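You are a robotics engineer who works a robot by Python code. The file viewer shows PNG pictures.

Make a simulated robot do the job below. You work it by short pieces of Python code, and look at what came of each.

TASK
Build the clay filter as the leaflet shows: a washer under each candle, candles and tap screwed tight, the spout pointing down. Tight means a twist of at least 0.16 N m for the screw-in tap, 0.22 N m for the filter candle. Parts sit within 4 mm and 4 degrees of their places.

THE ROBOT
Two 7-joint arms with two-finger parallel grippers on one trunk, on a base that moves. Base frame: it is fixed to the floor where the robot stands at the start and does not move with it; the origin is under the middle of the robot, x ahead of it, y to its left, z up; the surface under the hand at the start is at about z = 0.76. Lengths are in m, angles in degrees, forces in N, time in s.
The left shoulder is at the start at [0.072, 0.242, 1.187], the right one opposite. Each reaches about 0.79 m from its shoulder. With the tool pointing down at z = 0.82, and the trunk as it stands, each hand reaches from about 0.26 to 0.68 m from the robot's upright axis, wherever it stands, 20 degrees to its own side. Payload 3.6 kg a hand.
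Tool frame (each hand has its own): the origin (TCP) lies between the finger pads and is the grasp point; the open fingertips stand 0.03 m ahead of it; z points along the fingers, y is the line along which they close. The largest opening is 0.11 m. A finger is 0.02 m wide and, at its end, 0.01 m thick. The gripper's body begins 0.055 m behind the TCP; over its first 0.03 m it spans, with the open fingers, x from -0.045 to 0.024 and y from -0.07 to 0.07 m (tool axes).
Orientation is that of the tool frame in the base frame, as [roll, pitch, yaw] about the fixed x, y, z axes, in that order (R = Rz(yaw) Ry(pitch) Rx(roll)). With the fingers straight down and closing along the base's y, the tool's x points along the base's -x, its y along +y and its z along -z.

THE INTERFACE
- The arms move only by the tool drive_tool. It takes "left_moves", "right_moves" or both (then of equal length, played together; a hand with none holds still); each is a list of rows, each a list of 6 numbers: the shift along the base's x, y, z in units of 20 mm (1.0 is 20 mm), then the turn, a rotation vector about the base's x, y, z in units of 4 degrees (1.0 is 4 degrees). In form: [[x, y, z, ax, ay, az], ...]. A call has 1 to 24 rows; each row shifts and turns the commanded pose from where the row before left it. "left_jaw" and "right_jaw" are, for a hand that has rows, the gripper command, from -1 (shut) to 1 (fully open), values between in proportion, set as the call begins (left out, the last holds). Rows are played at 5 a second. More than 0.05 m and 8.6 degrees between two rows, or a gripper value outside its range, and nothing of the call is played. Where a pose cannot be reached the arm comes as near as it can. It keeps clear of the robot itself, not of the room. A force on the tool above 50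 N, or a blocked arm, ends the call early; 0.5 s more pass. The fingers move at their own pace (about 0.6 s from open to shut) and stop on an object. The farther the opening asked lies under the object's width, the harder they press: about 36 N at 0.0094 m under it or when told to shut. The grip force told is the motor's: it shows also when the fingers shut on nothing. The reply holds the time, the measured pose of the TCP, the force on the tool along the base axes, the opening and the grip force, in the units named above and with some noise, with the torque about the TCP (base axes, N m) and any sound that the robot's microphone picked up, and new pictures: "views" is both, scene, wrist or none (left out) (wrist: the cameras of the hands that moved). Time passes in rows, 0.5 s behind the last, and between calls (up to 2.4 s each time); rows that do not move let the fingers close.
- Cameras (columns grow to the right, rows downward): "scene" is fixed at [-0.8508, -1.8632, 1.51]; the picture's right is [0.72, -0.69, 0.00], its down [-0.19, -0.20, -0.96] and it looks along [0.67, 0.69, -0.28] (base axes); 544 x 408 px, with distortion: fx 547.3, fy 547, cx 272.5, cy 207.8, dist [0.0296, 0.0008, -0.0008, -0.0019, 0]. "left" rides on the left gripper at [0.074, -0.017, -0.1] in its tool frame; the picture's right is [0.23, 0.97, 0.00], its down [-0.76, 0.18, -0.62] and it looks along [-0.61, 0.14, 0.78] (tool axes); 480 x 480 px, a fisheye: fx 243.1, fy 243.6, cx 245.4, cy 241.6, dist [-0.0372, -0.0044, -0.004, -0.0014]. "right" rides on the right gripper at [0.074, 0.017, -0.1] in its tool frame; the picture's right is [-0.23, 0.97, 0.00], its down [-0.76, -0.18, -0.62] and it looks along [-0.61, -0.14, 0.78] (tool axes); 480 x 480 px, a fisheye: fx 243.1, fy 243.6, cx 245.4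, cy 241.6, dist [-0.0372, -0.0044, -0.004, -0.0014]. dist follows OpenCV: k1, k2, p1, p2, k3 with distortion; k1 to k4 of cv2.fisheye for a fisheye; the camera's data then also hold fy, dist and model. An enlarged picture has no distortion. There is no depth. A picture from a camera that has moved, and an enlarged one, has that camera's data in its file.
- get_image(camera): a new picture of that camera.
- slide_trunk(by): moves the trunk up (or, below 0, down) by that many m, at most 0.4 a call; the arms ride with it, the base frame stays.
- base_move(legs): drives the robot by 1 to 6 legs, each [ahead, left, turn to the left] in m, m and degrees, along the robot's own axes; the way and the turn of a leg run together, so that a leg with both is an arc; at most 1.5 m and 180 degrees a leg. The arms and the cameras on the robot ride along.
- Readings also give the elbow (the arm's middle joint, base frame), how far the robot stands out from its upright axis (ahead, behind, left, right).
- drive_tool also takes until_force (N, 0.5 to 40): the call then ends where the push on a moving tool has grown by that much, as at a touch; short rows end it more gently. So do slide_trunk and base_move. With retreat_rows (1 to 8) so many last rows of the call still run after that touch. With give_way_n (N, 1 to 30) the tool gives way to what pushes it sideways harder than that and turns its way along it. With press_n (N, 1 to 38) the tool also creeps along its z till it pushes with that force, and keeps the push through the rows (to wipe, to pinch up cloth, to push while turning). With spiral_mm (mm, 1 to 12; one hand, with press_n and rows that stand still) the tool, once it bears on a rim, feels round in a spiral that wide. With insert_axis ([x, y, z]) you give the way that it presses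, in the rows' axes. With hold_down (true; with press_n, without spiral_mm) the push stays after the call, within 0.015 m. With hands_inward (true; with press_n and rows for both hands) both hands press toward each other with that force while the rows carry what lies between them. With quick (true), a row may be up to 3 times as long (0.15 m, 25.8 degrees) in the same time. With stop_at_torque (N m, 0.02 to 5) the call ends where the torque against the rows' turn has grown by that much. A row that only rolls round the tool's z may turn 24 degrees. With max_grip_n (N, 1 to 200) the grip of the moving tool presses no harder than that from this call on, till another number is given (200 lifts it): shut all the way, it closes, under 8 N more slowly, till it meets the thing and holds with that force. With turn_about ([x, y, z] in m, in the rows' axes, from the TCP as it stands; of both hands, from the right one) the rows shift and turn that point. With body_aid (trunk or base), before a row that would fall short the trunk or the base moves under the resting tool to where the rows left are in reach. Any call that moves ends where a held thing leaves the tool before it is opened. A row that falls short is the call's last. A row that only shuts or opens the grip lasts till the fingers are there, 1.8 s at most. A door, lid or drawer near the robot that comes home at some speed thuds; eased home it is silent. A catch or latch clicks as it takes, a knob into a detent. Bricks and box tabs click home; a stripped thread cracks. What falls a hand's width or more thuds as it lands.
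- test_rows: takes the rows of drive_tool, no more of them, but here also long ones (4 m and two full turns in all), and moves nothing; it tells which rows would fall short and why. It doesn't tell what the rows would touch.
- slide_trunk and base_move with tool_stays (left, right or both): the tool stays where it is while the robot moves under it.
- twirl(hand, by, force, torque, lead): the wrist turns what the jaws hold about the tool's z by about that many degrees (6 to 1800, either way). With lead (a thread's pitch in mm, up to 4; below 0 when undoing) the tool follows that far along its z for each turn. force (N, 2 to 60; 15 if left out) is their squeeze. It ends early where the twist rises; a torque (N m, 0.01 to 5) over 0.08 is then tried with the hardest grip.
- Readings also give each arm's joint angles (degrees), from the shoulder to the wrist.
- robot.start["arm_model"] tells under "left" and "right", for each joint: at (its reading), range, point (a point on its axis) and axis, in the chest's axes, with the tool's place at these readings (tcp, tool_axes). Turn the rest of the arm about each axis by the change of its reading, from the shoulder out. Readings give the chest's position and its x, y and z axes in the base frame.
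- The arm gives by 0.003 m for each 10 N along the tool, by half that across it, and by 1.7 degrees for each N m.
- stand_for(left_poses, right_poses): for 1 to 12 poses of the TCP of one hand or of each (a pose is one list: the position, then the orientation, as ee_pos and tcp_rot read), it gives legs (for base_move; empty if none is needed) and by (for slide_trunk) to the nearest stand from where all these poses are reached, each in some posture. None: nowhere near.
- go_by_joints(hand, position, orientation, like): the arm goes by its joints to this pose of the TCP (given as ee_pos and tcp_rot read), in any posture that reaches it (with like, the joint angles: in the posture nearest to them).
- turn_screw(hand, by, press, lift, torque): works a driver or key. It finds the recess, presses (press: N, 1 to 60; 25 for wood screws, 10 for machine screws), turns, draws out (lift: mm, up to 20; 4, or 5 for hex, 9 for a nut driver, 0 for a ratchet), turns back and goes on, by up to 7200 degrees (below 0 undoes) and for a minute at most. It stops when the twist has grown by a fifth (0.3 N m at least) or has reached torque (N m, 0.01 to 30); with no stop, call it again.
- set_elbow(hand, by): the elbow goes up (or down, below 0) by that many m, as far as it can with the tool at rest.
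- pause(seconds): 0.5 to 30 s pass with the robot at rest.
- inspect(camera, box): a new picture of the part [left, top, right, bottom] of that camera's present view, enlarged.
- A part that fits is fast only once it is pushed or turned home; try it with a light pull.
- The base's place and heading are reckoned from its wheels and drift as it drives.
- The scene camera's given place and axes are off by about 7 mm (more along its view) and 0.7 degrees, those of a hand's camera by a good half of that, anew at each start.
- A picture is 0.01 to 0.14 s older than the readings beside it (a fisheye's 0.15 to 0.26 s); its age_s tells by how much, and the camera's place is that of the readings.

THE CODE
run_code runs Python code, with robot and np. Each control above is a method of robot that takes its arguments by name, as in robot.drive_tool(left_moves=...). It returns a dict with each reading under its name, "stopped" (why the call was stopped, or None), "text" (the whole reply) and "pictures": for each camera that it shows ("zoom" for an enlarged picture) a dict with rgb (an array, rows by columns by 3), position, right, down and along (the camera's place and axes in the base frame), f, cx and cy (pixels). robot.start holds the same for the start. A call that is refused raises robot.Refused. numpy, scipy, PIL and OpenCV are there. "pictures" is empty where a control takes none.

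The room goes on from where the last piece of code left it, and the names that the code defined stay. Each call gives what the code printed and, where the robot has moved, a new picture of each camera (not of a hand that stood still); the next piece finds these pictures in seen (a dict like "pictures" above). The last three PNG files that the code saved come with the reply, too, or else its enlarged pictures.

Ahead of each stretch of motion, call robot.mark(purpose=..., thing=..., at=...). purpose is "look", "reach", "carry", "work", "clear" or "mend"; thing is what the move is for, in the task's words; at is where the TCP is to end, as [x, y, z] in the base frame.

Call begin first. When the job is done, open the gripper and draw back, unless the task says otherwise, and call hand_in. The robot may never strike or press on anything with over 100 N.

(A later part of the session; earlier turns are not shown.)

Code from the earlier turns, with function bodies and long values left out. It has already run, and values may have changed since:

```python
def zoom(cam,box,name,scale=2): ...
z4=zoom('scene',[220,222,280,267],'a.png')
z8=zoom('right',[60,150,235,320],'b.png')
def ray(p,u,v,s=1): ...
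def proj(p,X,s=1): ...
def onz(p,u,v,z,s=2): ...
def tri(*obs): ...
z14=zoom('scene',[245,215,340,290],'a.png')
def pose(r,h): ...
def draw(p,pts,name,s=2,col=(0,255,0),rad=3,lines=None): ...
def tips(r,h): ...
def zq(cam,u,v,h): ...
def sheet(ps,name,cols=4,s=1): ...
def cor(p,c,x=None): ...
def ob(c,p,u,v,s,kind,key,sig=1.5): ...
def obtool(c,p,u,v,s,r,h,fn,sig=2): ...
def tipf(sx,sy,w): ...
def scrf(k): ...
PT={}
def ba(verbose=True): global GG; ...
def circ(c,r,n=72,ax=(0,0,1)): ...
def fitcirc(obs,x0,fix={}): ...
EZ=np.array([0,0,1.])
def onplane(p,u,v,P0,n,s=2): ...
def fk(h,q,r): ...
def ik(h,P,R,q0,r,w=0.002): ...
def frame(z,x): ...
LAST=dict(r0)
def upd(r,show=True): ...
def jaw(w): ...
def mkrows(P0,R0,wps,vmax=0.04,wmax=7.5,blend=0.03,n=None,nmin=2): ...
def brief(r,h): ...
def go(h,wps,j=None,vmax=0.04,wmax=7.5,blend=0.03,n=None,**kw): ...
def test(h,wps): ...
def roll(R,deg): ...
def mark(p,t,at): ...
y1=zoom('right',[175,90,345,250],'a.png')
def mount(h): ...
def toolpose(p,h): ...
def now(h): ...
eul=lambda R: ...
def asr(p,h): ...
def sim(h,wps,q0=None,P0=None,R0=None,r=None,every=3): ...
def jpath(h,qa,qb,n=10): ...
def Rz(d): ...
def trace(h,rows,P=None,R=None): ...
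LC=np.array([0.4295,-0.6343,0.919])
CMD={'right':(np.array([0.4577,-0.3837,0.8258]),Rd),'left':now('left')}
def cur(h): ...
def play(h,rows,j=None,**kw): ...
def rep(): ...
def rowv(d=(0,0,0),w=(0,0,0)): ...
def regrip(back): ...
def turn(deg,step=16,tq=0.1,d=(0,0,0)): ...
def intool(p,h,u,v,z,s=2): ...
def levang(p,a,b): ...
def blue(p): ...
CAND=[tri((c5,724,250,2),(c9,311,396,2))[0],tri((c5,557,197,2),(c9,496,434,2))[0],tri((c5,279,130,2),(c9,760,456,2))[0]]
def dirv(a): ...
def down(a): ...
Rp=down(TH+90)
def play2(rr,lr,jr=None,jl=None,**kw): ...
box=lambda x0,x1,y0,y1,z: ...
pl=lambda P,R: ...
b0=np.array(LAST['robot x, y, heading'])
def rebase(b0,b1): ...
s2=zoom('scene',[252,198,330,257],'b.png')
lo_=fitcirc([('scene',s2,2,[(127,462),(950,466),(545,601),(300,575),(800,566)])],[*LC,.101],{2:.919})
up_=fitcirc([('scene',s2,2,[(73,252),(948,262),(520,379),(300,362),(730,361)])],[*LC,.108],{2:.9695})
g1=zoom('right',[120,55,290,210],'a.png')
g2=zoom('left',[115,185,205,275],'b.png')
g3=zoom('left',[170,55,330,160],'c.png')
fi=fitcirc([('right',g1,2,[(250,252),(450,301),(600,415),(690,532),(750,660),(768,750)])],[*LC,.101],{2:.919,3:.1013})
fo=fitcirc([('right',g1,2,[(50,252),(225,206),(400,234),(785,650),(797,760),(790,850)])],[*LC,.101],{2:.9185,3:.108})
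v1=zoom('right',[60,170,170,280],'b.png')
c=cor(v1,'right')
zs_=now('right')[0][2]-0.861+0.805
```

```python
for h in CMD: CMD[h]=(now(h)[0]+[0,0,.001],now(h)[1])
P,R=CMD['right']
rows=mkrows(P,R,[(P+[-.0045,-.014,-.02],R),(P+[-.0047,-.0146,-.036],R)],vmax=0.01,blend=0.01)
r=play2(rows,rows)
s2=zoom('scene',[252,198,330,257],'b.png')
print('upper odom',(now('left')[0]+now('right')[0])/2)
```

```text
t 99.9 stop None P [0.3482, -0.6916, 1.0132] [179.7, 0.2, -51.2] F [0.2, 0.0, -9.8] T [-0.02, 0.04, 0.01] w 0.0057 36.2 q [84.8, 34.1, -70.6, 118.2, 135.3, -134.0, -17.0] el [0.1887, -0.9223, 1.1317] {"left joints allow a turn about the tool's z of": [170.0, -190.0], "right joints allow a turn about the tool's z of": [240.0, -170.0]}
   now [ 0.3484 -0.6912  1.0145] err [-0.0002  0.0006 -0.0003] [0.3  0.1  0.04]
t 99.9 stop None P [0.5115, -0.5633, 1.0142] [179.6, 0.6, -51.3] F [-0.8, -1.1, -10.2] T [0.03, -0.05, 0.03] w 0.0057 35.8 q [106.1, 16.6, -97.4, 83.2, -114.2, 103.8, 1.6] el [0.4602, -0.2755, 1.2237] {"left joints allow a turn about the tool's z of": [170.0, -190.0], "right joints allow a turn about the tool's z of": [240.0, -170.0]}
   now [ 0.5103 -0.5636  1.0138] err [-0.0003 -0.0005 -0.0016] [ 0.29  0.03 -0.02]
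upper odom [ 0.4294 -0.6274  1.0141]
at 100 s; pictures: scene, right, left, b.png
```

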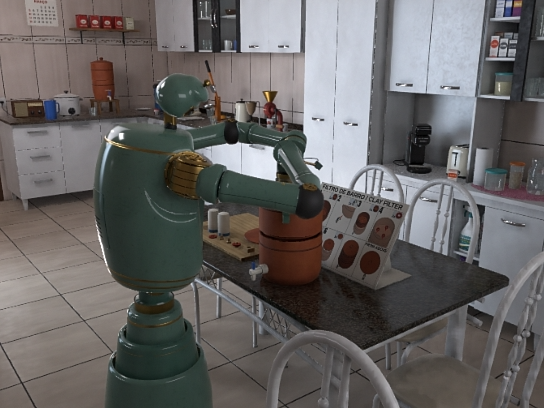

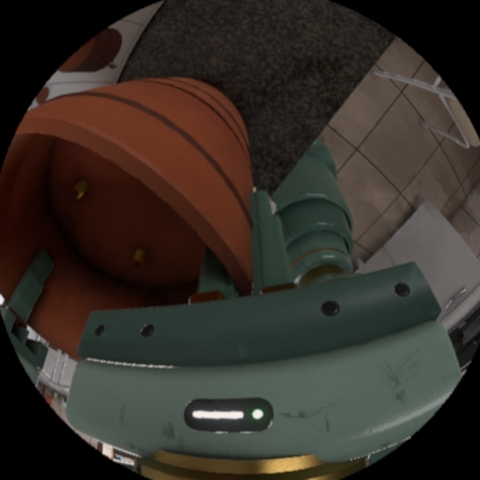

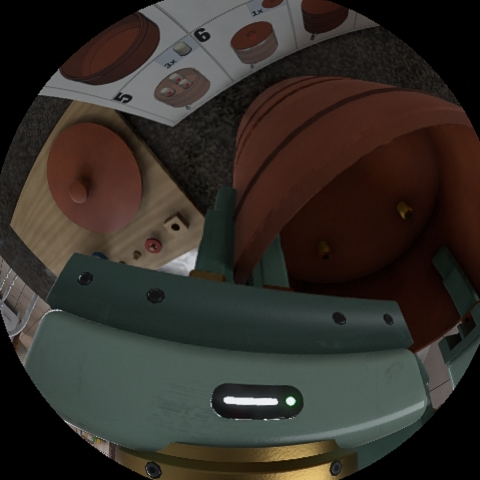

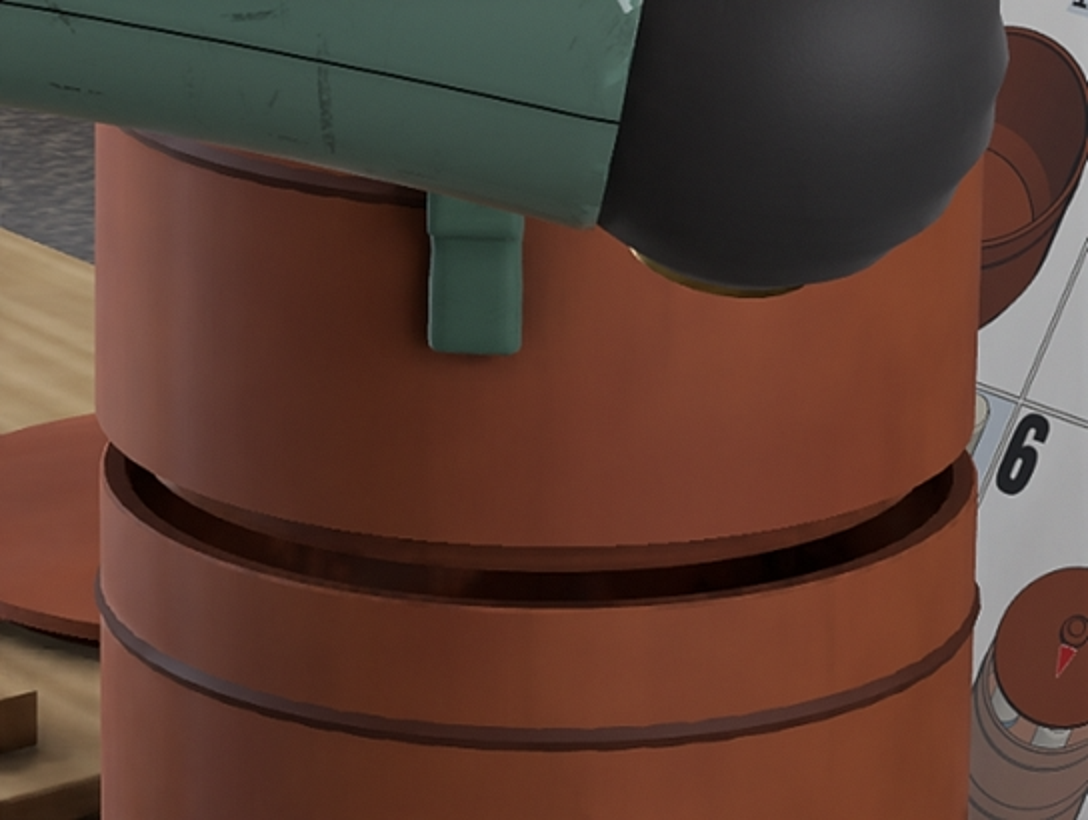

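```python
rows=[rowv([.0003,-.0005,-.003])]+[rowv([0,0,-d]) for d in(.004,.003,.0025,.002,.0015,.001,.001)]+[rowv()]*2
r=play2(rows,rows)
s2=zoom('scene',[252,198,330,257],'b.png')
print('upper odom',(now('left')[0]+now('right')[0])/2)
```

```text
t 102.0 stop None P [0.3486, -0.6943, 0.9983] [-180.0, 0.1, -51.3] F [1.8, 1.8, -4.7] T [-0.09, 0.1, -0.03] w 0.0057 35.9 q [81.7, 34.3, -70.2, 118.3, 131.7, -133.3, -18.5] el [0.1878, -0.9244, 1.1162] {'left_mean force': [-0.41, -0.63, -2.12], 'right_mean force': [0.82, 1.49, -5.28], "left joints allow a turn about the tool's z of": [170.0, -190.0], "right joints allow a turn about the tool's z of": [240.0, -170.0]}
   now [ 0.3476 -0.6918  0.9986] err [-0.0014  0.0005  0.0018] [ 0.29 -0.21 -0.05]
t 102.0 stop None P [0.5109, -0.5646, 0.9996] [179.9, 0.4, -51.2] F [-0.7, -1.5, -0.5] T [0.47, -0.07, -0.08] w 0.0057 35.5 q [104.5, 16.2, -98.0, 82.9, -115.0, 102.3, 2.4] el [0.4583, -0.2818, 1.2148] {'left_mean force': [-0.41, -0.63, -2.12], 'right_mean force': [0.82, 1.49, -5.28], "left joints allow a turn about the tool's z of": [170.0, -190.0], "right joints allow a turn about the tool's z of": [240.0, -170.0]}
   now [ 0.509  -0.5651  0.9997] err [-0.0019 -0.0015  0.0023] [ 0.31 -0.19 -0.01]
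upper odom [ 0.4283 -0.6284  0.9991]
at 102 s; pictures: scene, right, left, b.png
```

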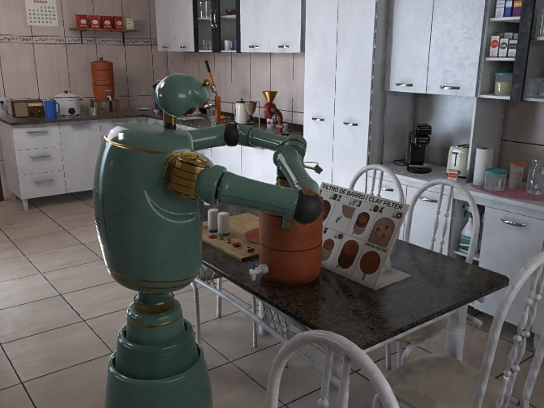

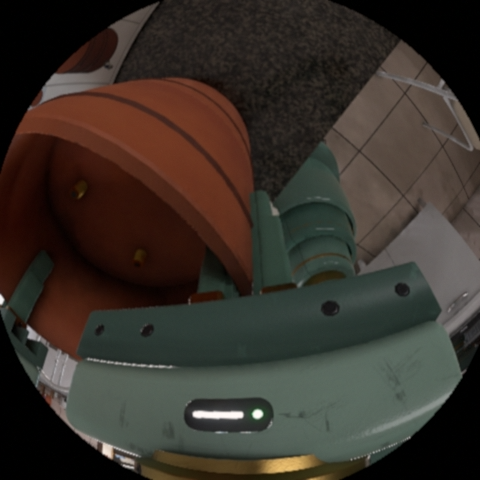

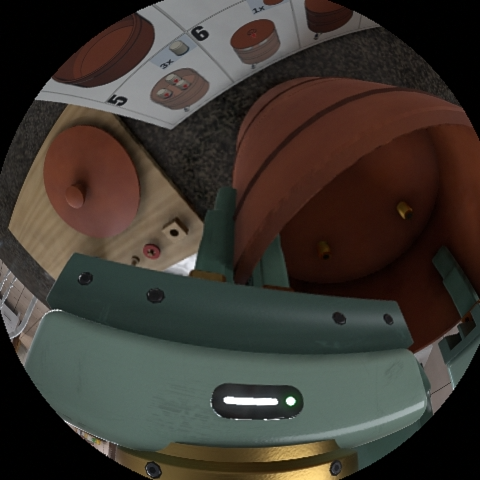

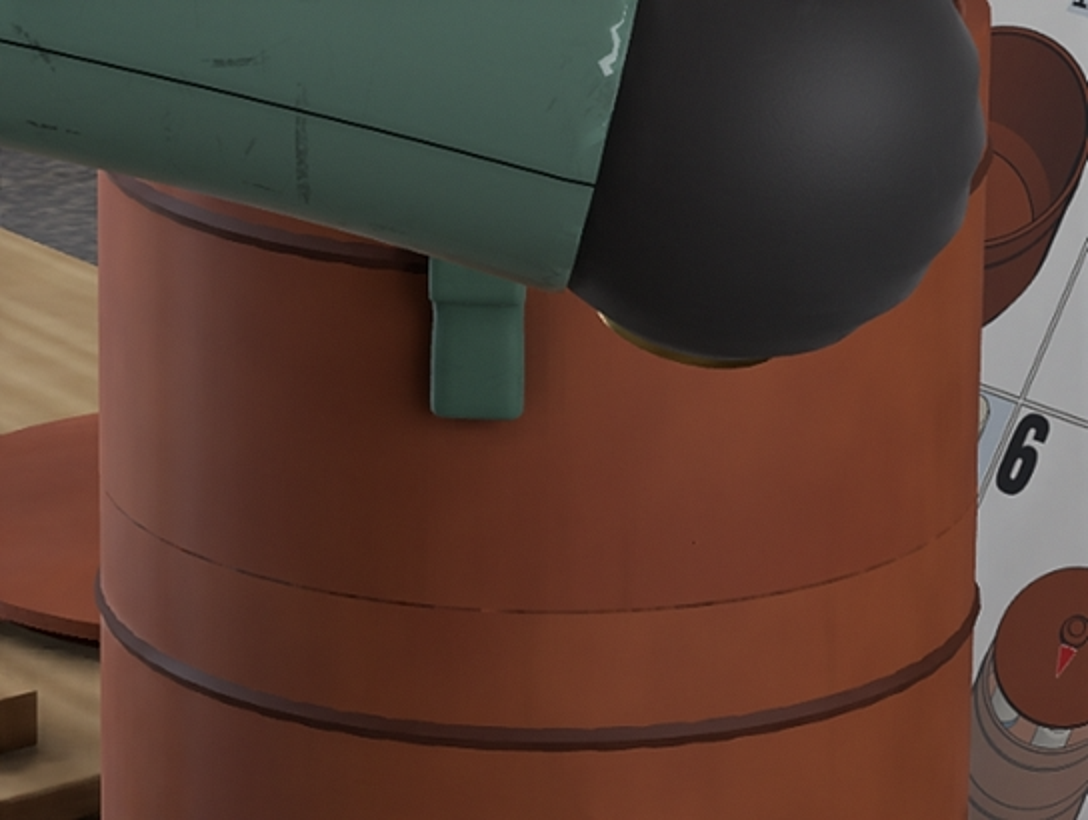

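```python
mark('clear','upper pot',CMD['left'][0]+[0,0,.1])
rows=[rowv([0,0,-.001]),rowv()]+[rowv([0,0,d]) for d in(.012,.025,.03,.025,.012)]
r=play2(rows,rows,jaw(0.05),jaw(0.055))
h1=zoom('left',[280,105,400,225],'a.png')
h2=zoom('right',[100,120,220,240],'b.png')
s2=zoom('scene',[245,180,345,290],'c.png')
```

```text
t 103.9 stop None P [0.3472, -0.6913, 1.0987] [179.7, 0.1, -51.2] F [0.6, -0.2, -0.2] T [0.0, 0.01, -0.02] w 0.0494 0.1 q [102.0, 34.1, -73.9, 114.8, 150.0, -133.4, -16.6] el [0.1964, -0.9227, 1.2136] {"left joints allow a turn about the tool's z of": [170.0, -200.0], "right joints allow a turn about the tool's z of": [250.0, -170.0]}
   now [ 0.3478 -0.6902  1.0998] err [-0.0012  0.0021  0.0001] [0.12 0.02 0.03]
t 103.9 stop None P [0.5106, -0.5636, 1.099] [179.8, 0.4, -51.2] F [-0.1, -0.5, 0.0] T [0.03, 0.0, -0.03] w 0.0553 0.0 q [115.7, 15.2, -96.2, 79.4, -109.7, 112.1, -4.8] el [0.4491, -0.2823, 1.2739] {"left joints allow a turn about the tool's z of": [170.0, -200.0], "right joints allow a turn about the tool's z of": [250.0, -170.0]}
   now [ 0.5097 -0.5647  1.0995] err [-0.0012 -0.001  -0.0009] [ 0.19 -0.18  0.04]
at 104 s; pictures: scene, right, left, a.png, b.png, c.png
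```

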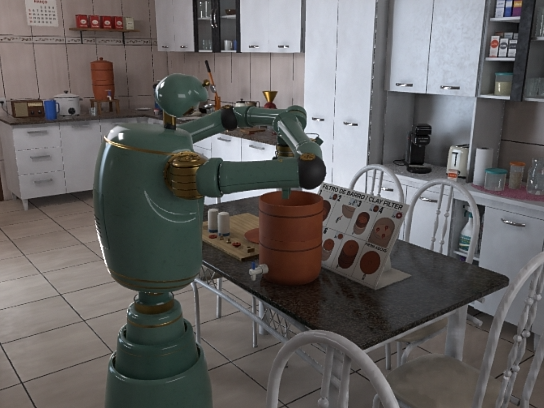

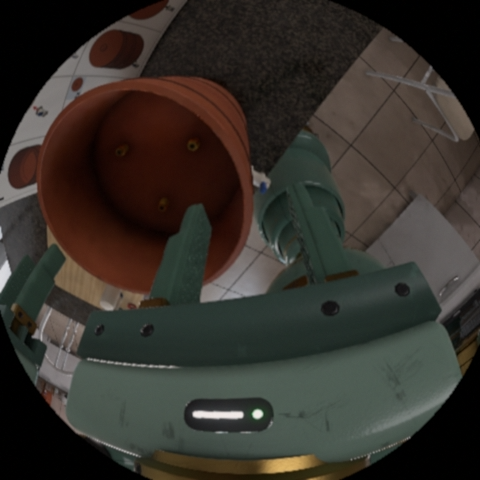

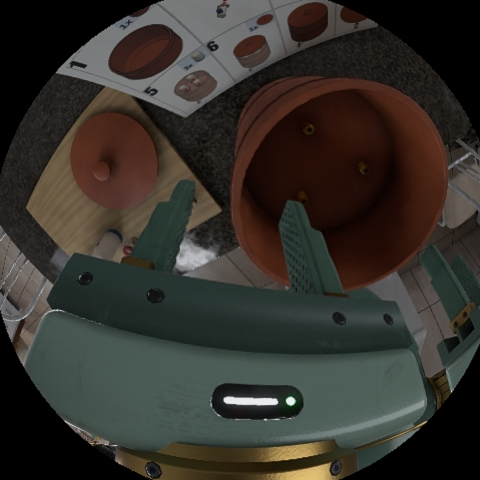

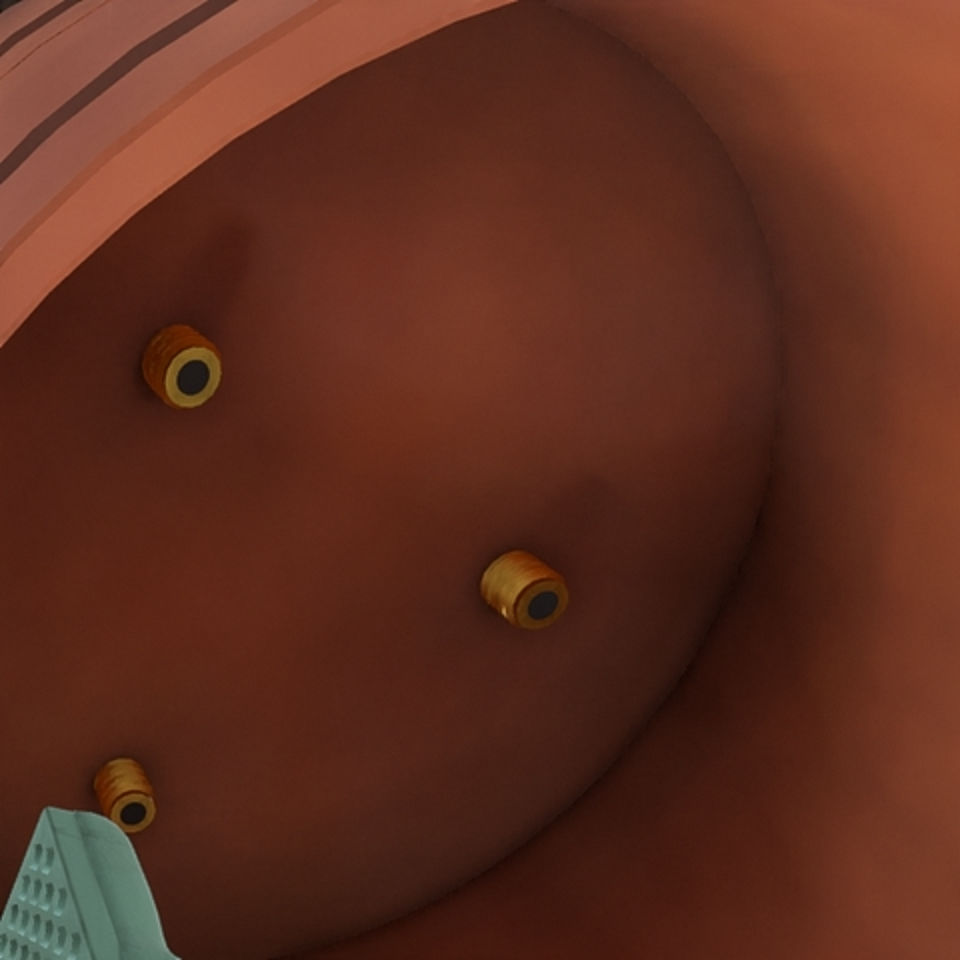

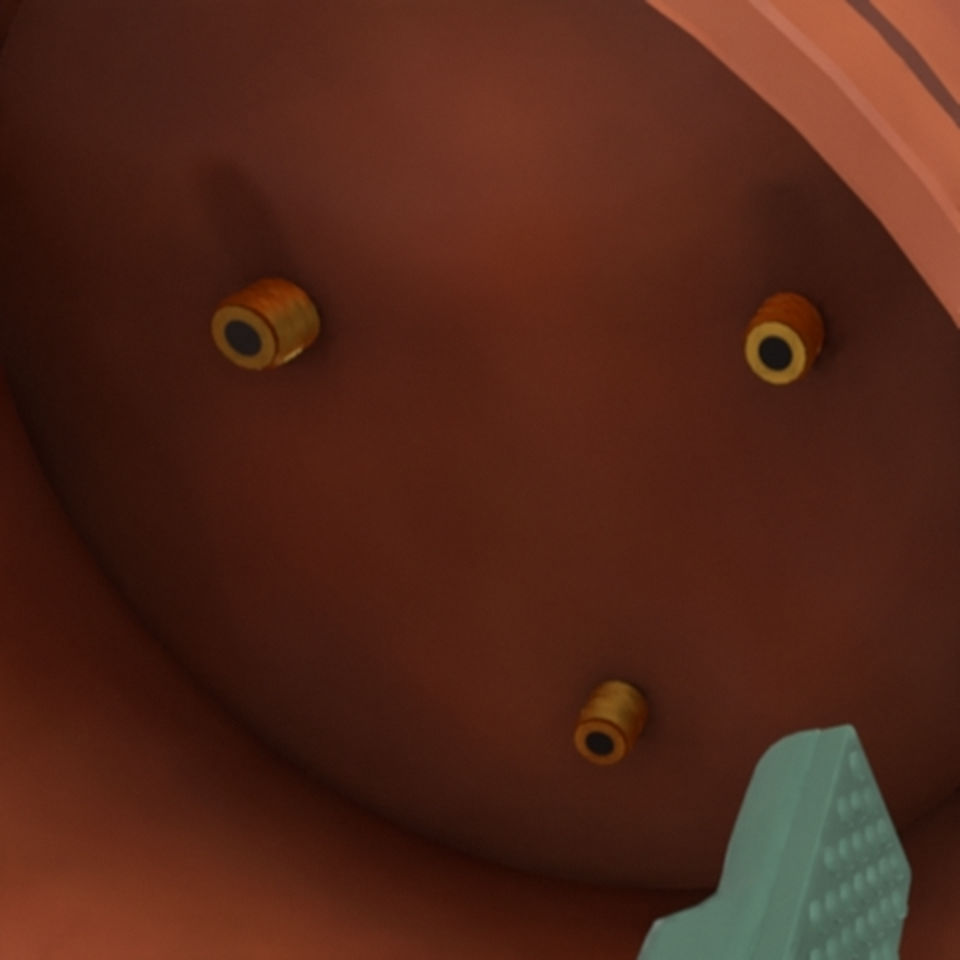

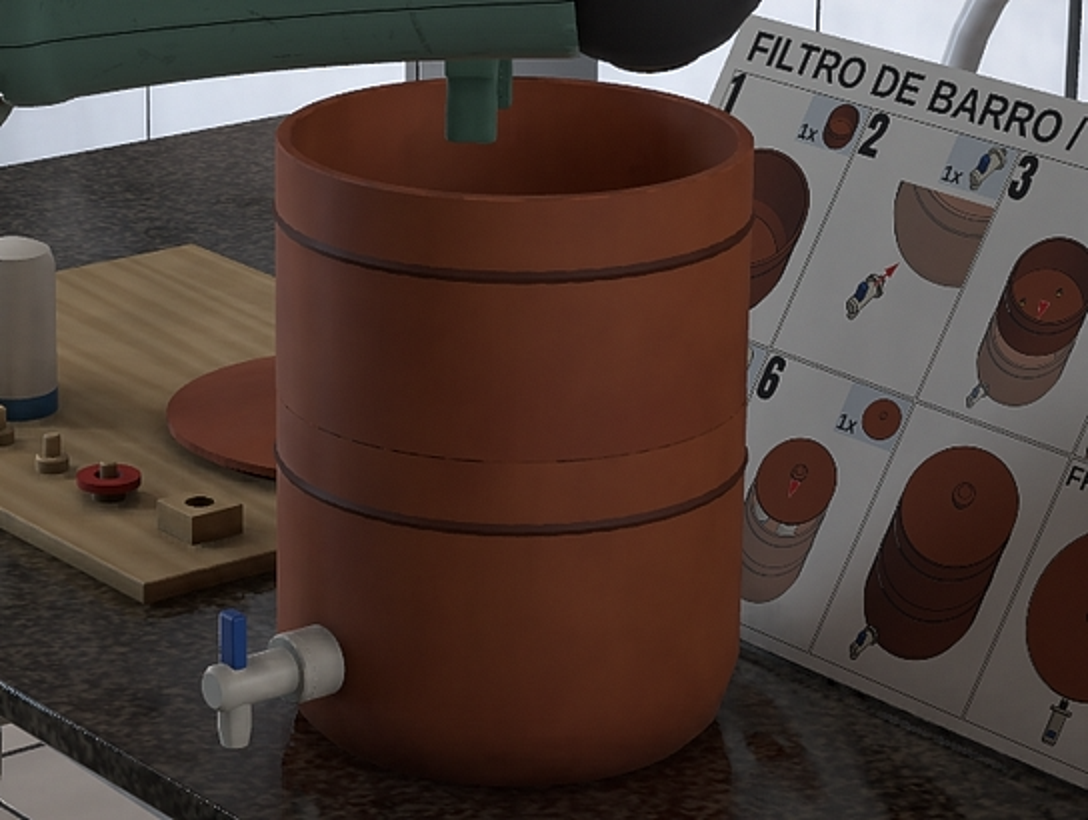

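```python
for k,(a,b) in dict(S0=((193,377),(243,338)),S2=((543,605),(775,353)),S1=((133,813),(600,743))).items():
    ob('left',h1,*a,2,'w',k,2);ob('right',h2,*b,2,'w',k,2)
    print(k,tri((cor(h1,'left'),*a,2),(cor(h2,'right'),*b,2)))
ba(False)
ST=[PT['S%d'%i].copy() for i in range(3)];PC=np.mean(ST,0);print(ST,PC,[np.degrees(np.arctan2(*(s-PC)[1::-1])).round(1) for s in ST],[np.linalg.norm(s-PC).round(4) for s in ST])
def od(X): return Rz(0.6)@(np.array(X)-PT['peg2'])+PT['peg2']+np.array([-0.0036,0.007,0])
w1c=fitcirc([('right',y1,2,[(677,400),(790,279),(879,365),(757,491),(707,320),(850,450)]),('scene',z4,2,[(220,393),(377,390)])],[.456,-.314,.784,.018],{2:.7835});print(w1c)
print(fitcirc([('left',g2,2,[(490,520),(585,588),(655,528),(555,461)])],[.456,-.314,.784,.018],{2:.784}),fitcirc([('left',g2,2,[(532,525),(562,496),(608,530),(590,553)])],[.456,-.314,.784,.007],{2:.784}))
WP=[od(w1c[0][:3]),od(PT['wB']),od(PT['wA'])];print(WP)
CA=[od(c) for c in CAND];PG=[od(PT[k]) for k in('peg1','peg2','peg3')]
def lean(a,al): return frame(-EZ*np.cos(np.radians(al))-dirv(a)*np.sin(np.radians(al)),dirv(a))
def bx(x0,x1,y0,y1,z0,z1,d=0.003):
    g=np.meshgrid(*[np.linspace(a,b,max(2,int((b-a)/d)+1)) for a,b in((x0,x1),(y0,y1),(z0,z1))]);X=np.stack([a.ravel() for a in g],1)
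    m=np.isin(X[:,0],[x0,x1])|np.isin(X[:,1],[y0,y1])|np.isin(X[:,2],[z0,z1]);return X[m]
def hand(w,s=-1):
    return dict(f=np.vstack([bx(-.01,.01,w/2,w/2+.01,.003,.03),bx(-.01,.01,-w/2-.01,-w/2,.003,.03),bx(-.0115,.0115,w/2,w/2+.013,-.055,.003),bx(-.0115,.0115,-w/2-.013,-w/2,-.055,.003)]),
      body=bx(-.024,.024,-.056,.056,-.1,-.055),bump=bx(-.045,-.024,-.02,.02,-.098,-.055),cam=bx(.06,.102,s*.018-.02,s*.018+.02,-.125,-.087))
def dcyl(X,c,r,z1):
    a=np.linalg.norm(X[:,:2]-c[:2],axis=1)-r;b=X[:,2]-z1
    return np.where((a>0)&(b>0),np.hypot(a,b),np.maximum(a,b)).min()
def dpot(X):
    a=np.abs(np.linalg.norm(X[:,:2]-PC[:2],axis=1)-.1045)-.0035;b=X[:,2]-1.039
    return np.where((a>0)&(b>0),np.hypot(a,b),np.maximum(a,b)).min()
def clr(P,R,w,cands=(0,1,2)):
    out={}
    for k,X in hand(w).items():
        X=P+X@R.T
        out[k]=[round(1000*float(v)) for v in(min([9]+[min(dcyl(X,CA[i],.025,.862),dcyl(X,CA[i],.021,.871)) for i in cands]),min(min(dcyl(X,p,.009,.778),dcyl(X,p,.004,.79)) for p in PG),dpot(X))]
    return out
def tipat(X,R,d=0.03): return np.array(X)-R[:,2]*d
for nm,W_,a,al in[('1',WP[0],354,8),('B',WP[1],190,10),('B',WP[1],200,12),('A',WP[2],160,14),('A',WP[2],167,14),('A',WP[2],175,14)]:
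    R=lean(a,al);P=tipat([W_[0],W_[1],W_[2]-.0035],R);print(nm,a,al,clr(P,R,.045))
    test('left',[(P+[0,0,.25],R),(P,R)])
for i,al in[(2,8),(1,10),(0,14)]:
    a=np.degrees(np.arctan2(*(PC-ST[i])[1::-1]));R=lean(a,al);P=tipat([*ST[i][:2],.933],R);print(i,a,clr(P,R,.045))
```

```text
S0 (array([ 0.4819, -0.6346,  0.9449]), [0.0002, 0.0002])
S2 (array([ 0.4002, -0.6706,  0.9448]), [0.0001, 0.0001])
S1 (array([ 0.4097, -0.5818,  0.9449]), [0.0004, 0.0004])
scene [ 0.004   0.0034 -0.0022  0.0025  0.0027 -0.0043] [0.0022 0.0014 0.0018 0.0007 0.0011 0.0007]
right [-0.0013 -0.0028  0.0034 -0.0037  0.0036  0.0052] [0.0002 0.0003 0.0006 0.0011 0.0011 0.0012]
left [0.0021 0.0004 0.0039 0.0015 0.0052 0.0069] [0.0002 0.0003 0.0007 0.0011 0.0009 0.0009]
[-0.2187 -0.2952 -0.1187  0.4394  0.0097  0.0001  0.0296  0.0226  0.0459  0.0251 -0.0628]
rms 0.8310097201903707 [(np.int64(19), 'scene', (0, 2), np.float64(3.0)), (np.int64(20), 'scene', (1, 5), np.float64(4.6))]
[array([ 0.4819, -0.6346,  0.945 ]), array([ 0.4098, -0.5818,  0.945 ]), array([ 0.4001, -0.6706,  0.9449])] [ 0.4306 -0.629   0.945 ] [np.float64(-6.2), np.float64(113.8), np.float64(-126.2)] [np.float64(0.0516), np.float64(0.0516), np.float64(0.0516)]
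(array([ 0.4565, -0.3137,  0.7835,  0.0174]), 0.0008)
(array([ 0.4536, -0.3077,  0.784 ,  0.017 ]), 0.0002) (array([ 0.4541, -0.3072,  0.784 ,  0.0078]), 0.0001)
[array([ 0.4535, -0.3068,  0.7835]), array([ 0.4485, -0.0537,  0.7758]), array([ 0.4548, -0.1533,  0.7759])]
1 354 8 {'f': [93, 13, 179], 'body': [72, 75, 159], 'bump': [117, 78, 195], 'cam': [99, 121, 219]}
every row is in reach
B 190 10 {'f': [19, 102, 428], 'body': [17, 107, 404], 'bump': [9, 140, 448], 'cam': [107, 152, 417]}
every row is in reach
B 200 12 {'f': [14, 99, 424], 'body': [12, 101, 398], 'bump': [13, 142, 448], 'cam': [102, 139, 395]}
every row is in reach
A 160 14 {'f': [18, 8, 333], 'body': [8, 73, 314], 'bump': [5, 75, 343], 'cam': [112, 135, 367]}
every row is in reach
A 167 14 {'f': [21, 5, 333], 'body': [13, 72, 313], 'bump': [6, 74, 345], 'cam': [115, 131, 355]}
every row is in reach
A 175 14 {'f': [24, 3, 333], 'body': [20, 71, 312], 'bump': [6, 74, 348], 'cam': [115, 127, 342]}
every row is in reach
2 53.79695819147045 {'f': [480, 369, 31], 'body': [469, 381, 16], 'bump': [526, 432, 14], 'cam': [414, 345, 24]}
1 -66.18084401295467 {'f': [389, 289, 31], 'body': [403, 333, 19], 'bump': [407, 335, 17], 'cam': [489, 412, 21]}
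0 173.7767821041137 {'f': [424, 324, 32], 'body': [422, 343, 23], 'bump': [460, 384, 24], 'cam': [484, 398, 12]}
at 104 s; pictures: scene
```

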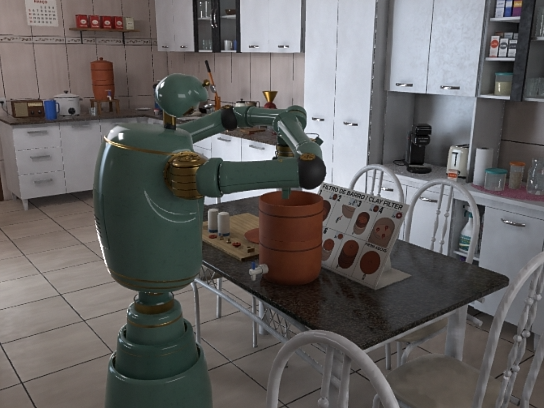

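```python
R1=lean(354,8);P1=tipat([WP[0][0],WP[0][1],0.777],R1)
P,R=CMD['left']
wl=[(np.array([0.49,-0.42,1.08]),down(325)),(P1+[0,0,.11],R1),(P1+[0,0,.03],R1)]
wr=[(np.array([0.32,-0.86,1.09]),Rp),(np.array([0.33,-0.95,0.93]),down(300))]
lr=mkrows(*CMD['left'],wl,blend=0.06);rr=mkrows(*CMD['right'],wr,blend=0.06,n=len(lr))
print(min(min(min(v) for v in clr(P_,R_,.055).values()) for P_,R_ in trace('left',lr)))
t=robot.test_rows(left_moves=lr,right_moves=rr)['text'];print(t)
if 'every' in t:
    mark('reach','washer',P1)
    r=play2(rr,lr,None,jaw(0.05))
    k1=zoom('left',[175,110,315,250],'a.png');draw(cor(k1,'left'),None,'a.png',lines=[circ(WP[0],.017),circ(WP[0],.0078)])
```

```text
22
every row is in reach
t 106.8 stop None P [0.3269, -0.9499, 0.9291] [179.8, 0.1, -59.9] F [-0.5, -0.9, 0.3] T [0.01, -0.01, -0.01] w 0.0494 0.0 q [64.2, 61.8, -56.8, 100.0, 114.2, -116.7, -67.6] el [0.0419, -0.9888, 1.1022] {"left joints allow a turn about the tool's z of": [220.0, -150.0], "right joints allow a turn about the tool's z of": [240.0, -110.0]}
   now [ 0.3279 -0.9488  0.9295] err [-0.0021  0.0012 -0.0005] [-0.01  0.22  0.05]
t 106.8 stop None P [0.4562, -0.3061, 0.8344] [-179.9, 8.1, -5.8] F [-0.4, -0.1, -0.2] T [0.01, 0.02, 0.01] w 0.0502 0.0 q [82.8, 59.3, -102.4, 113.6, -125.7, 86.5, 44.3] el [0.4011, -0.0545, 1.1304] {"left joints allow a turn about the tool's z of": [220.0, -150.0], "right joints allow a turn about the tool's z of": [240.0, -110.0]}
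   now [ 0.4569 -0.3065  0.8341] err [-0.0007  0.0008 -0.0026] [ 0.08  0.14 -0.04]
at 107 s; pictures: scene, right, left, a.png
```

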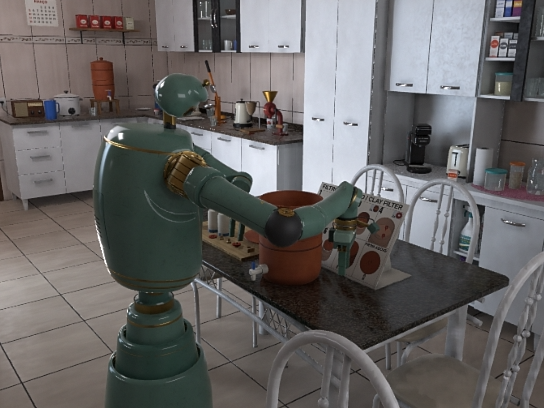

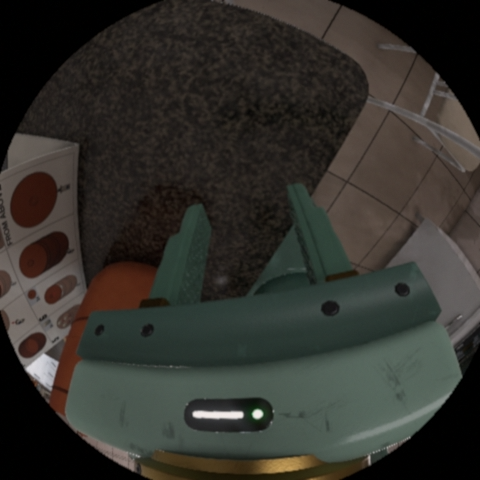

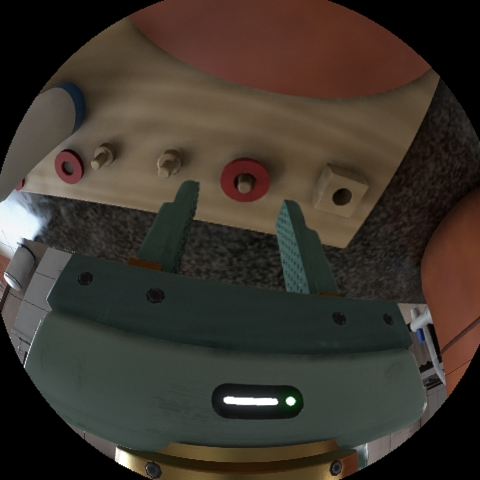

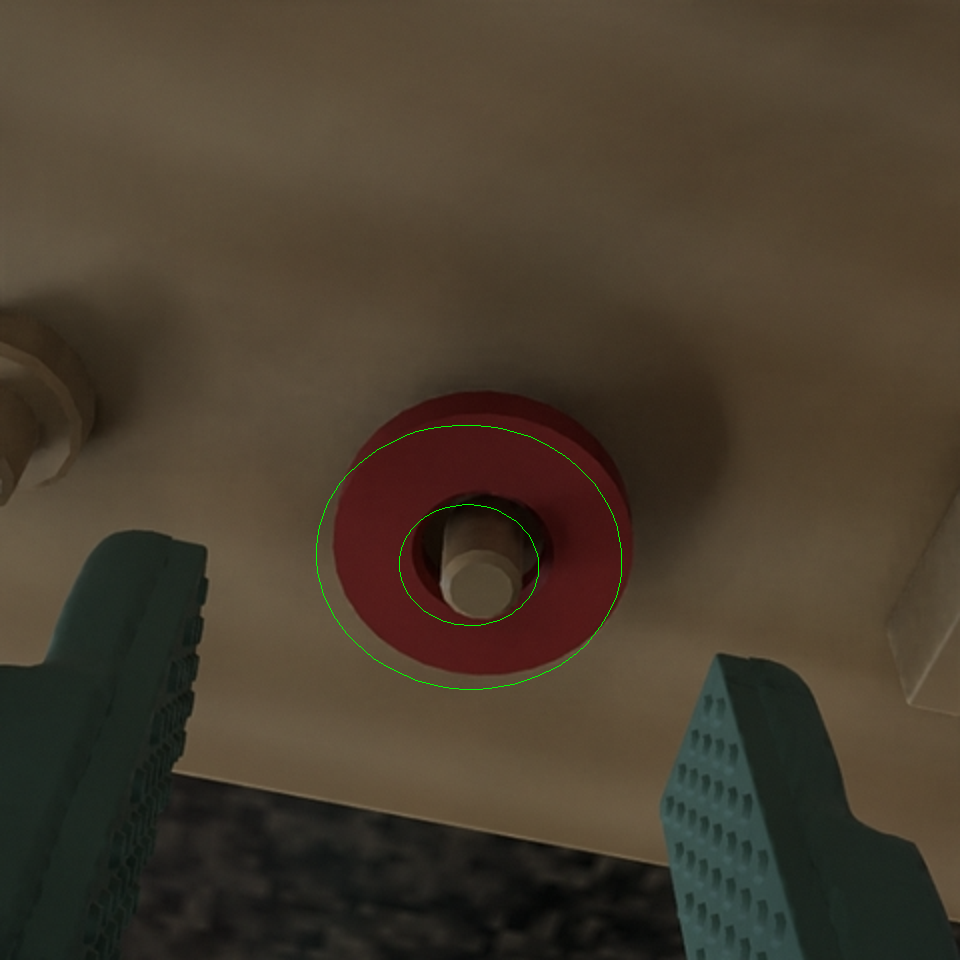

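```python
pts=[(333,540),(480,413),(630,555),(485,675),(378,452),(586,457),(378,634),(590,636)]
print(fitcirc([('left',k1,2,pts)],[*WP[0],.017],{3:.017}))
f=fitcirc([('left',k1,2,pts)],[*WP[0],.017],{2:.7830});print(f)
print(tri((cor(k1,'left'),480,592,2),(cor(g2,'left'),562,546,2)))
k2=zoom('left',[40,130,130,200],'b.png');draw(cor(k2,'left'),[PG[2]],'b.png',lines=[circ(WP[2],.017),circ(WP[2],.0078)])
P1=tipat([f[0][0],f[0][1],0.7775],R1)
r=go('left',[(P1,R1)],vmax=0.015)
r=play('left',[rowv()],j=-1,max_grip_n=20)
k3=zoom('left',[175,130,315,270],'a.png')
```

```text
(array([ 0.4521, -0.3083,  0.7785,  0.017 ]), 0.0003)
(array([ 0.455 , -0.308 ,  0.783 ,  0.0165]), 0.0003)
(array([ 0.4546, -0.3078,  0.7909]), [0.0007, 0.0007])
t 108.1 stop None P [0.4591, -0.308, 0.8066] [-179.9, 8.1, -5.8] F [-0.8, 0.4, -0.7] T [0.01, 0.02, 0.01] w 0.0502 0.0 q [79.3, 57.3, -102.7, 110.0, -126.6, 83.0, 44.9] el [0.4015, -0.0611, 1.1157] {"left joints allow a turn about the tool's z of": [230.0, -150.0]}
   now [ 0.4576 -0.3085  0.807 ] err [-0.0015  0.     -0.0002] [0.15 0.09 0.04]
t 109.0 stop None P [0.4596, -0.308, 0.8067] [-179.6, 8.0, -5.9] F [-0.2, -0.4, 0.3] T [0.02, -0.01, -0.02] w 0.0332 12.4 q [79.3, 57.2, -102.8, 109.9, -126.8, 83.2, 45.0] el [0.4035, -0.0646, 1.1176] {'left_mean force': [0.15, 0.08, 0.04], 'right_mean force': [0.29, -0.03, 0.04], "left joints allow a turn about the tool's z of": [230.0, -150.0]}
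   now [ 0.4583 -0.3083  0.8078] err [-0.0009  0.0002  0.0006] [0.4  0.06 0.04]
at 109 s; pictures: scene, left, b.png, a.png
```

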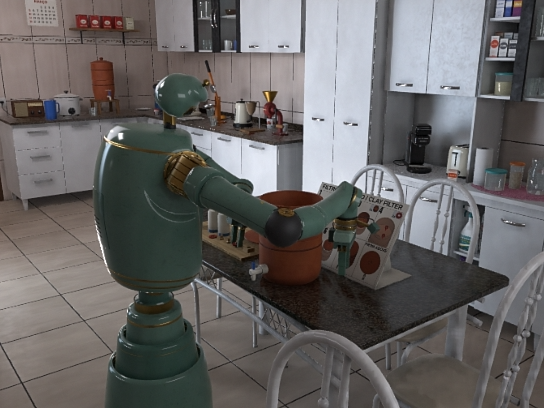

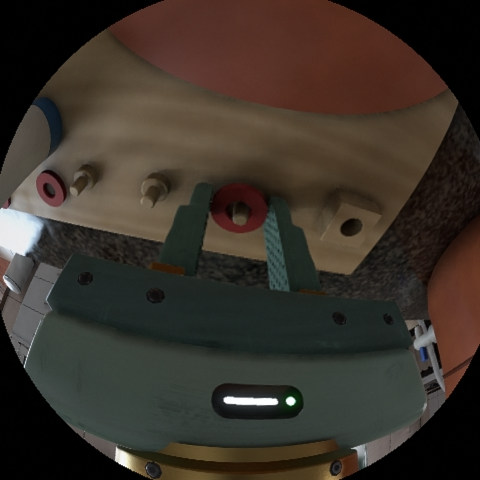

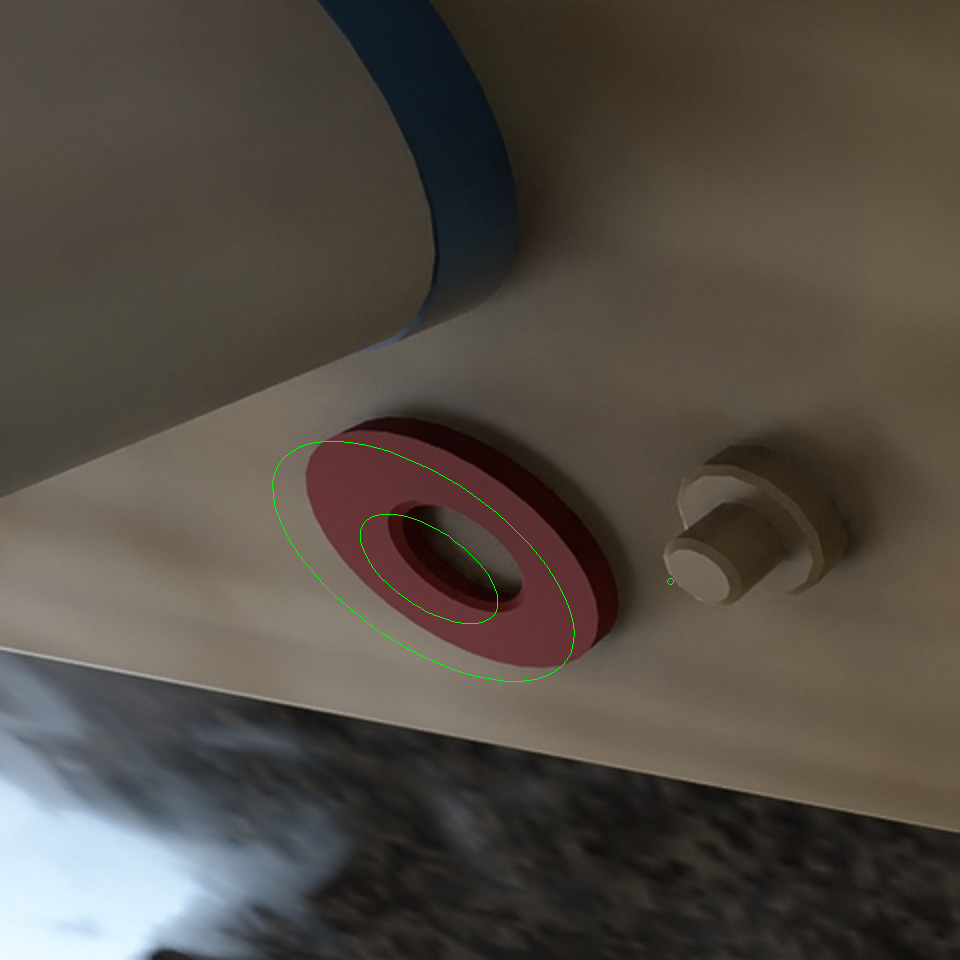

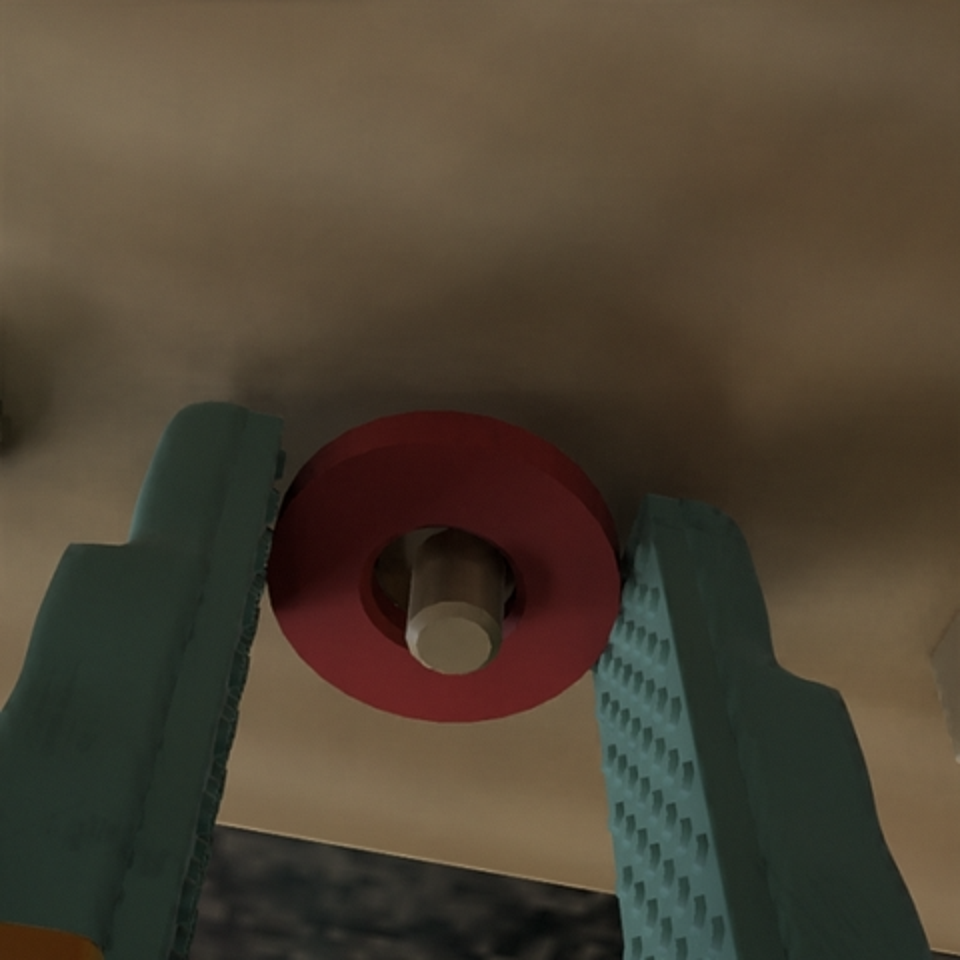

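```python
Pk,Rk=now('left')
def inward(i): return np.degrees(np.arctan2(*(PC-ST[i])[1::-1]))
def minclr(rows,w,cands=(0,1,2),skip=0):
    A=np.array([np.min(list(clr(P_,R_,w,cands).values()),0) for P_,R_ in trace('left',rows)]);return A[skip:].min(0)
R2=lean(inward(2),8);P2=tipat(ST[2]+[0,0,.025],R2)
P,R=CMD['left']
wp=[(P+[0,0,.06],R),(np.array([0.45,-0.39,1.10]),lean(25,8)),(np.array([P2[0]+.005,P2[1]+.005,1.13]),R2),(P2,R2)]
rows=mkrows(P,R,wp,blend=0.05);print(len(rows),minclr(rows,.034))
t=robot.test_rows(left_moves=rows[:24])['text'];print(t)
if 'every' in t and minclr(rows,.034).min()>10:
    mark('carry','washer',tipat([*ST[2][:2],.932],R2))
    r=play('left',rows)
    k4=zoom('left',[175,130,315,270],'a.png');draw(cor(k4,'left'),[ST[2]],'a.png',lines=[circ(ST[2],.0053)])
```

```text
20 [74 12 25]
every row is in reach
t 113.4 stop None P [0.4017, -0.6656, 0.9988] [-179.7, 7.8, 53.8] F [-0.1, -1.0, 0.0] T [0.03, -0.01, -0.01] w 0.033 17.4 q [96.0, 1.8, -86.3, 82.8, -122.2, 104.5, 121.2] el [0.439, -0.3571, 1.1755] {"left joints allow a turn about the tool's z of": [300.0, -70.0]}
   now [ 0.4003 -0.6665  0.9986] err [-0.0023  0.0007 -0.001 ] [ 0.31  0.07 -0.18]
at 113 s; pictures: scene, left, a.png
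```

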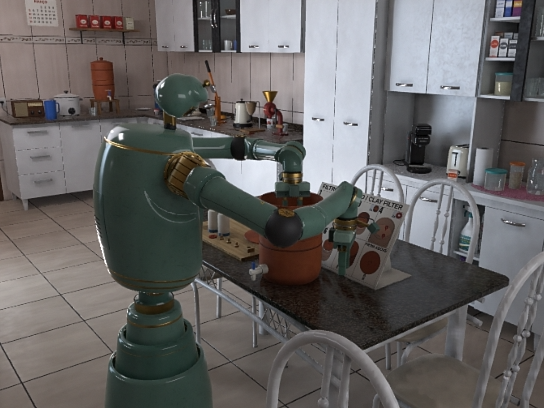

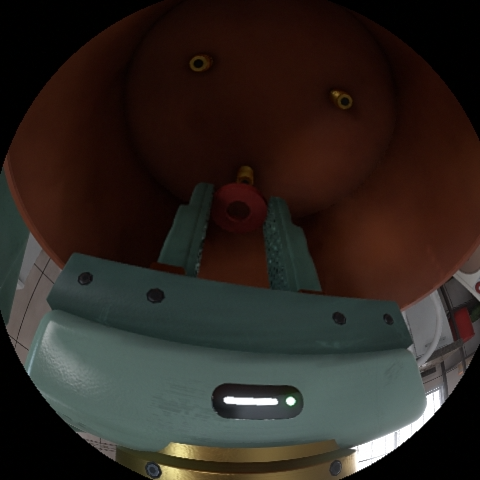

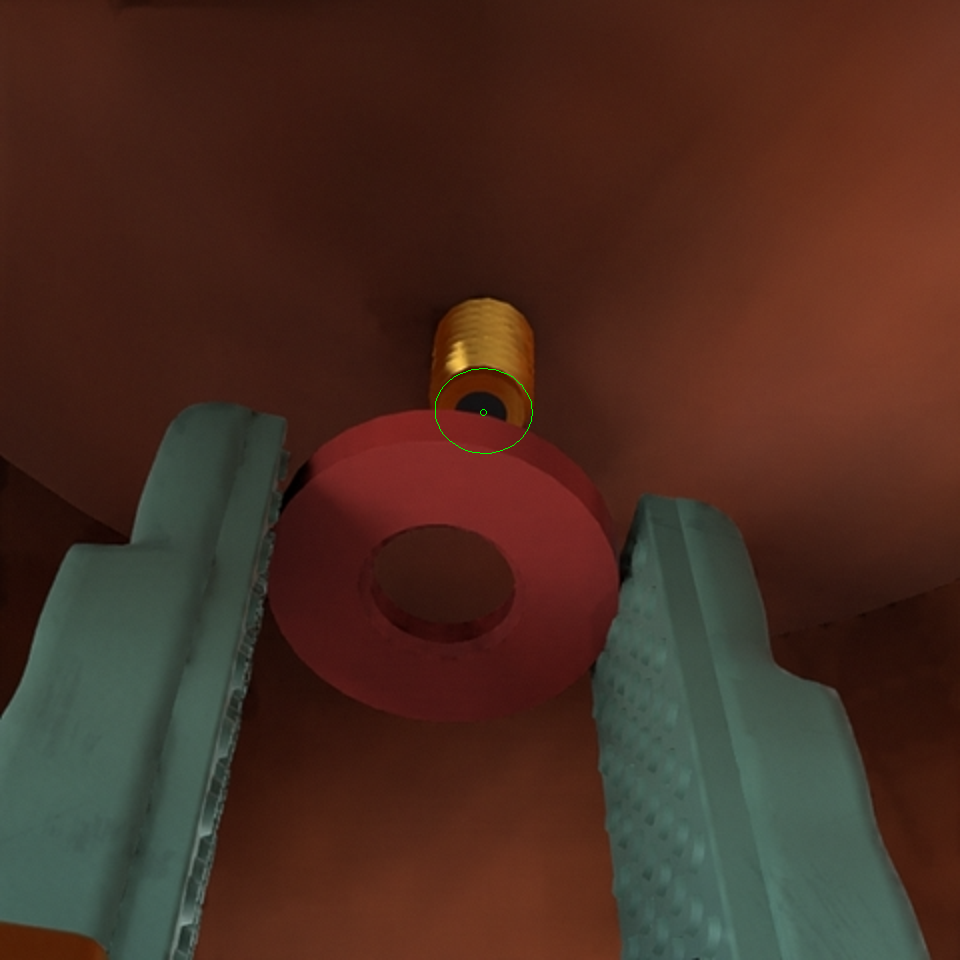

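```python
pts=[(267,575),(440,442),(620,590),(455,722),(320,480),(565,485),(325,678),(575,680)]
for fx in({2:.783},{3:.0165},{3:.017}): print(fitcirc([('left',k3,2,pts)],[*WP[0],.017],fx))
print(fitcirc([('left',k3,2,pts),('left',k1,2,[(333,540),(480,413),(630,555),(485,675)]),('left',g2,2,[(490,520),(585,588),(655,528),(555,461)])],[*WP[0],.017]))
print('peg top',onz(cor(k3,'left'),453,645,.7905))
f=fitcirc([('left',k3,2,pts)],[*WP[0],.017],{2:.783})[0]
wt=Rk.T@(f[:3]-[0,0,.005]-Pk);print('washer bottom centre in tool',wt)
def woff(i):
    P,R=now('left');d=P+R@wt-ST[i];print('washer-stud',d);return d
woff(2)
Pt=ST[2]+[0,0,.003]-R2@wt
r=go('left',[(Pt+[.0008,0,0],R2)],vmax=0.01)
woff(2)
k4=zoom('left',[195,160,285,250],'a.png')
```

```text
(array([ 0.4522, -0.3073,  0.783 ,  0.017 ]), 0.0002)
(array([ 0.4551, -0.3072,  0.7865,  0.0165]), 0.0002)
(array([ 0.4524, -0.3073,  0.7833,  0.017 ]), 0.0002)
(array([ 0.4538, -0.3076,  0.784 ,  0.0168]), 0.0017)
peg top [ 0.4524 -0.3085  0.7905]
washer bottom centre in tool [-0.0019 -0.0001  0.0303]
washer-stud [-0.0036 -0.0006  0.0239]
t 114.9 stop None P [0.4034, -0.6665, 0.9766] [-179.7, 7.8, 53.8] F [0.7, 0.1, -1.0] T [0.0, -0.01, 0.03] w 0.033 17.2 q [93.7, 2.0, -87.4, 82.4, -123.2, 102.5, 121.4] el [0.437, -0.3572, 1.1569] {"left joints allow a turn about the tool's z of": [300.0, -70.0]}
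   now [ 0.4031 -0.6659  0.9782] err [-0.0015 -0.0001  0.0005] [ 0.29  0.14 -0.12]
washer-stud [-0.0008  0.0001  0.0035]
at 115 s; pictures: scene, left, a.png
```

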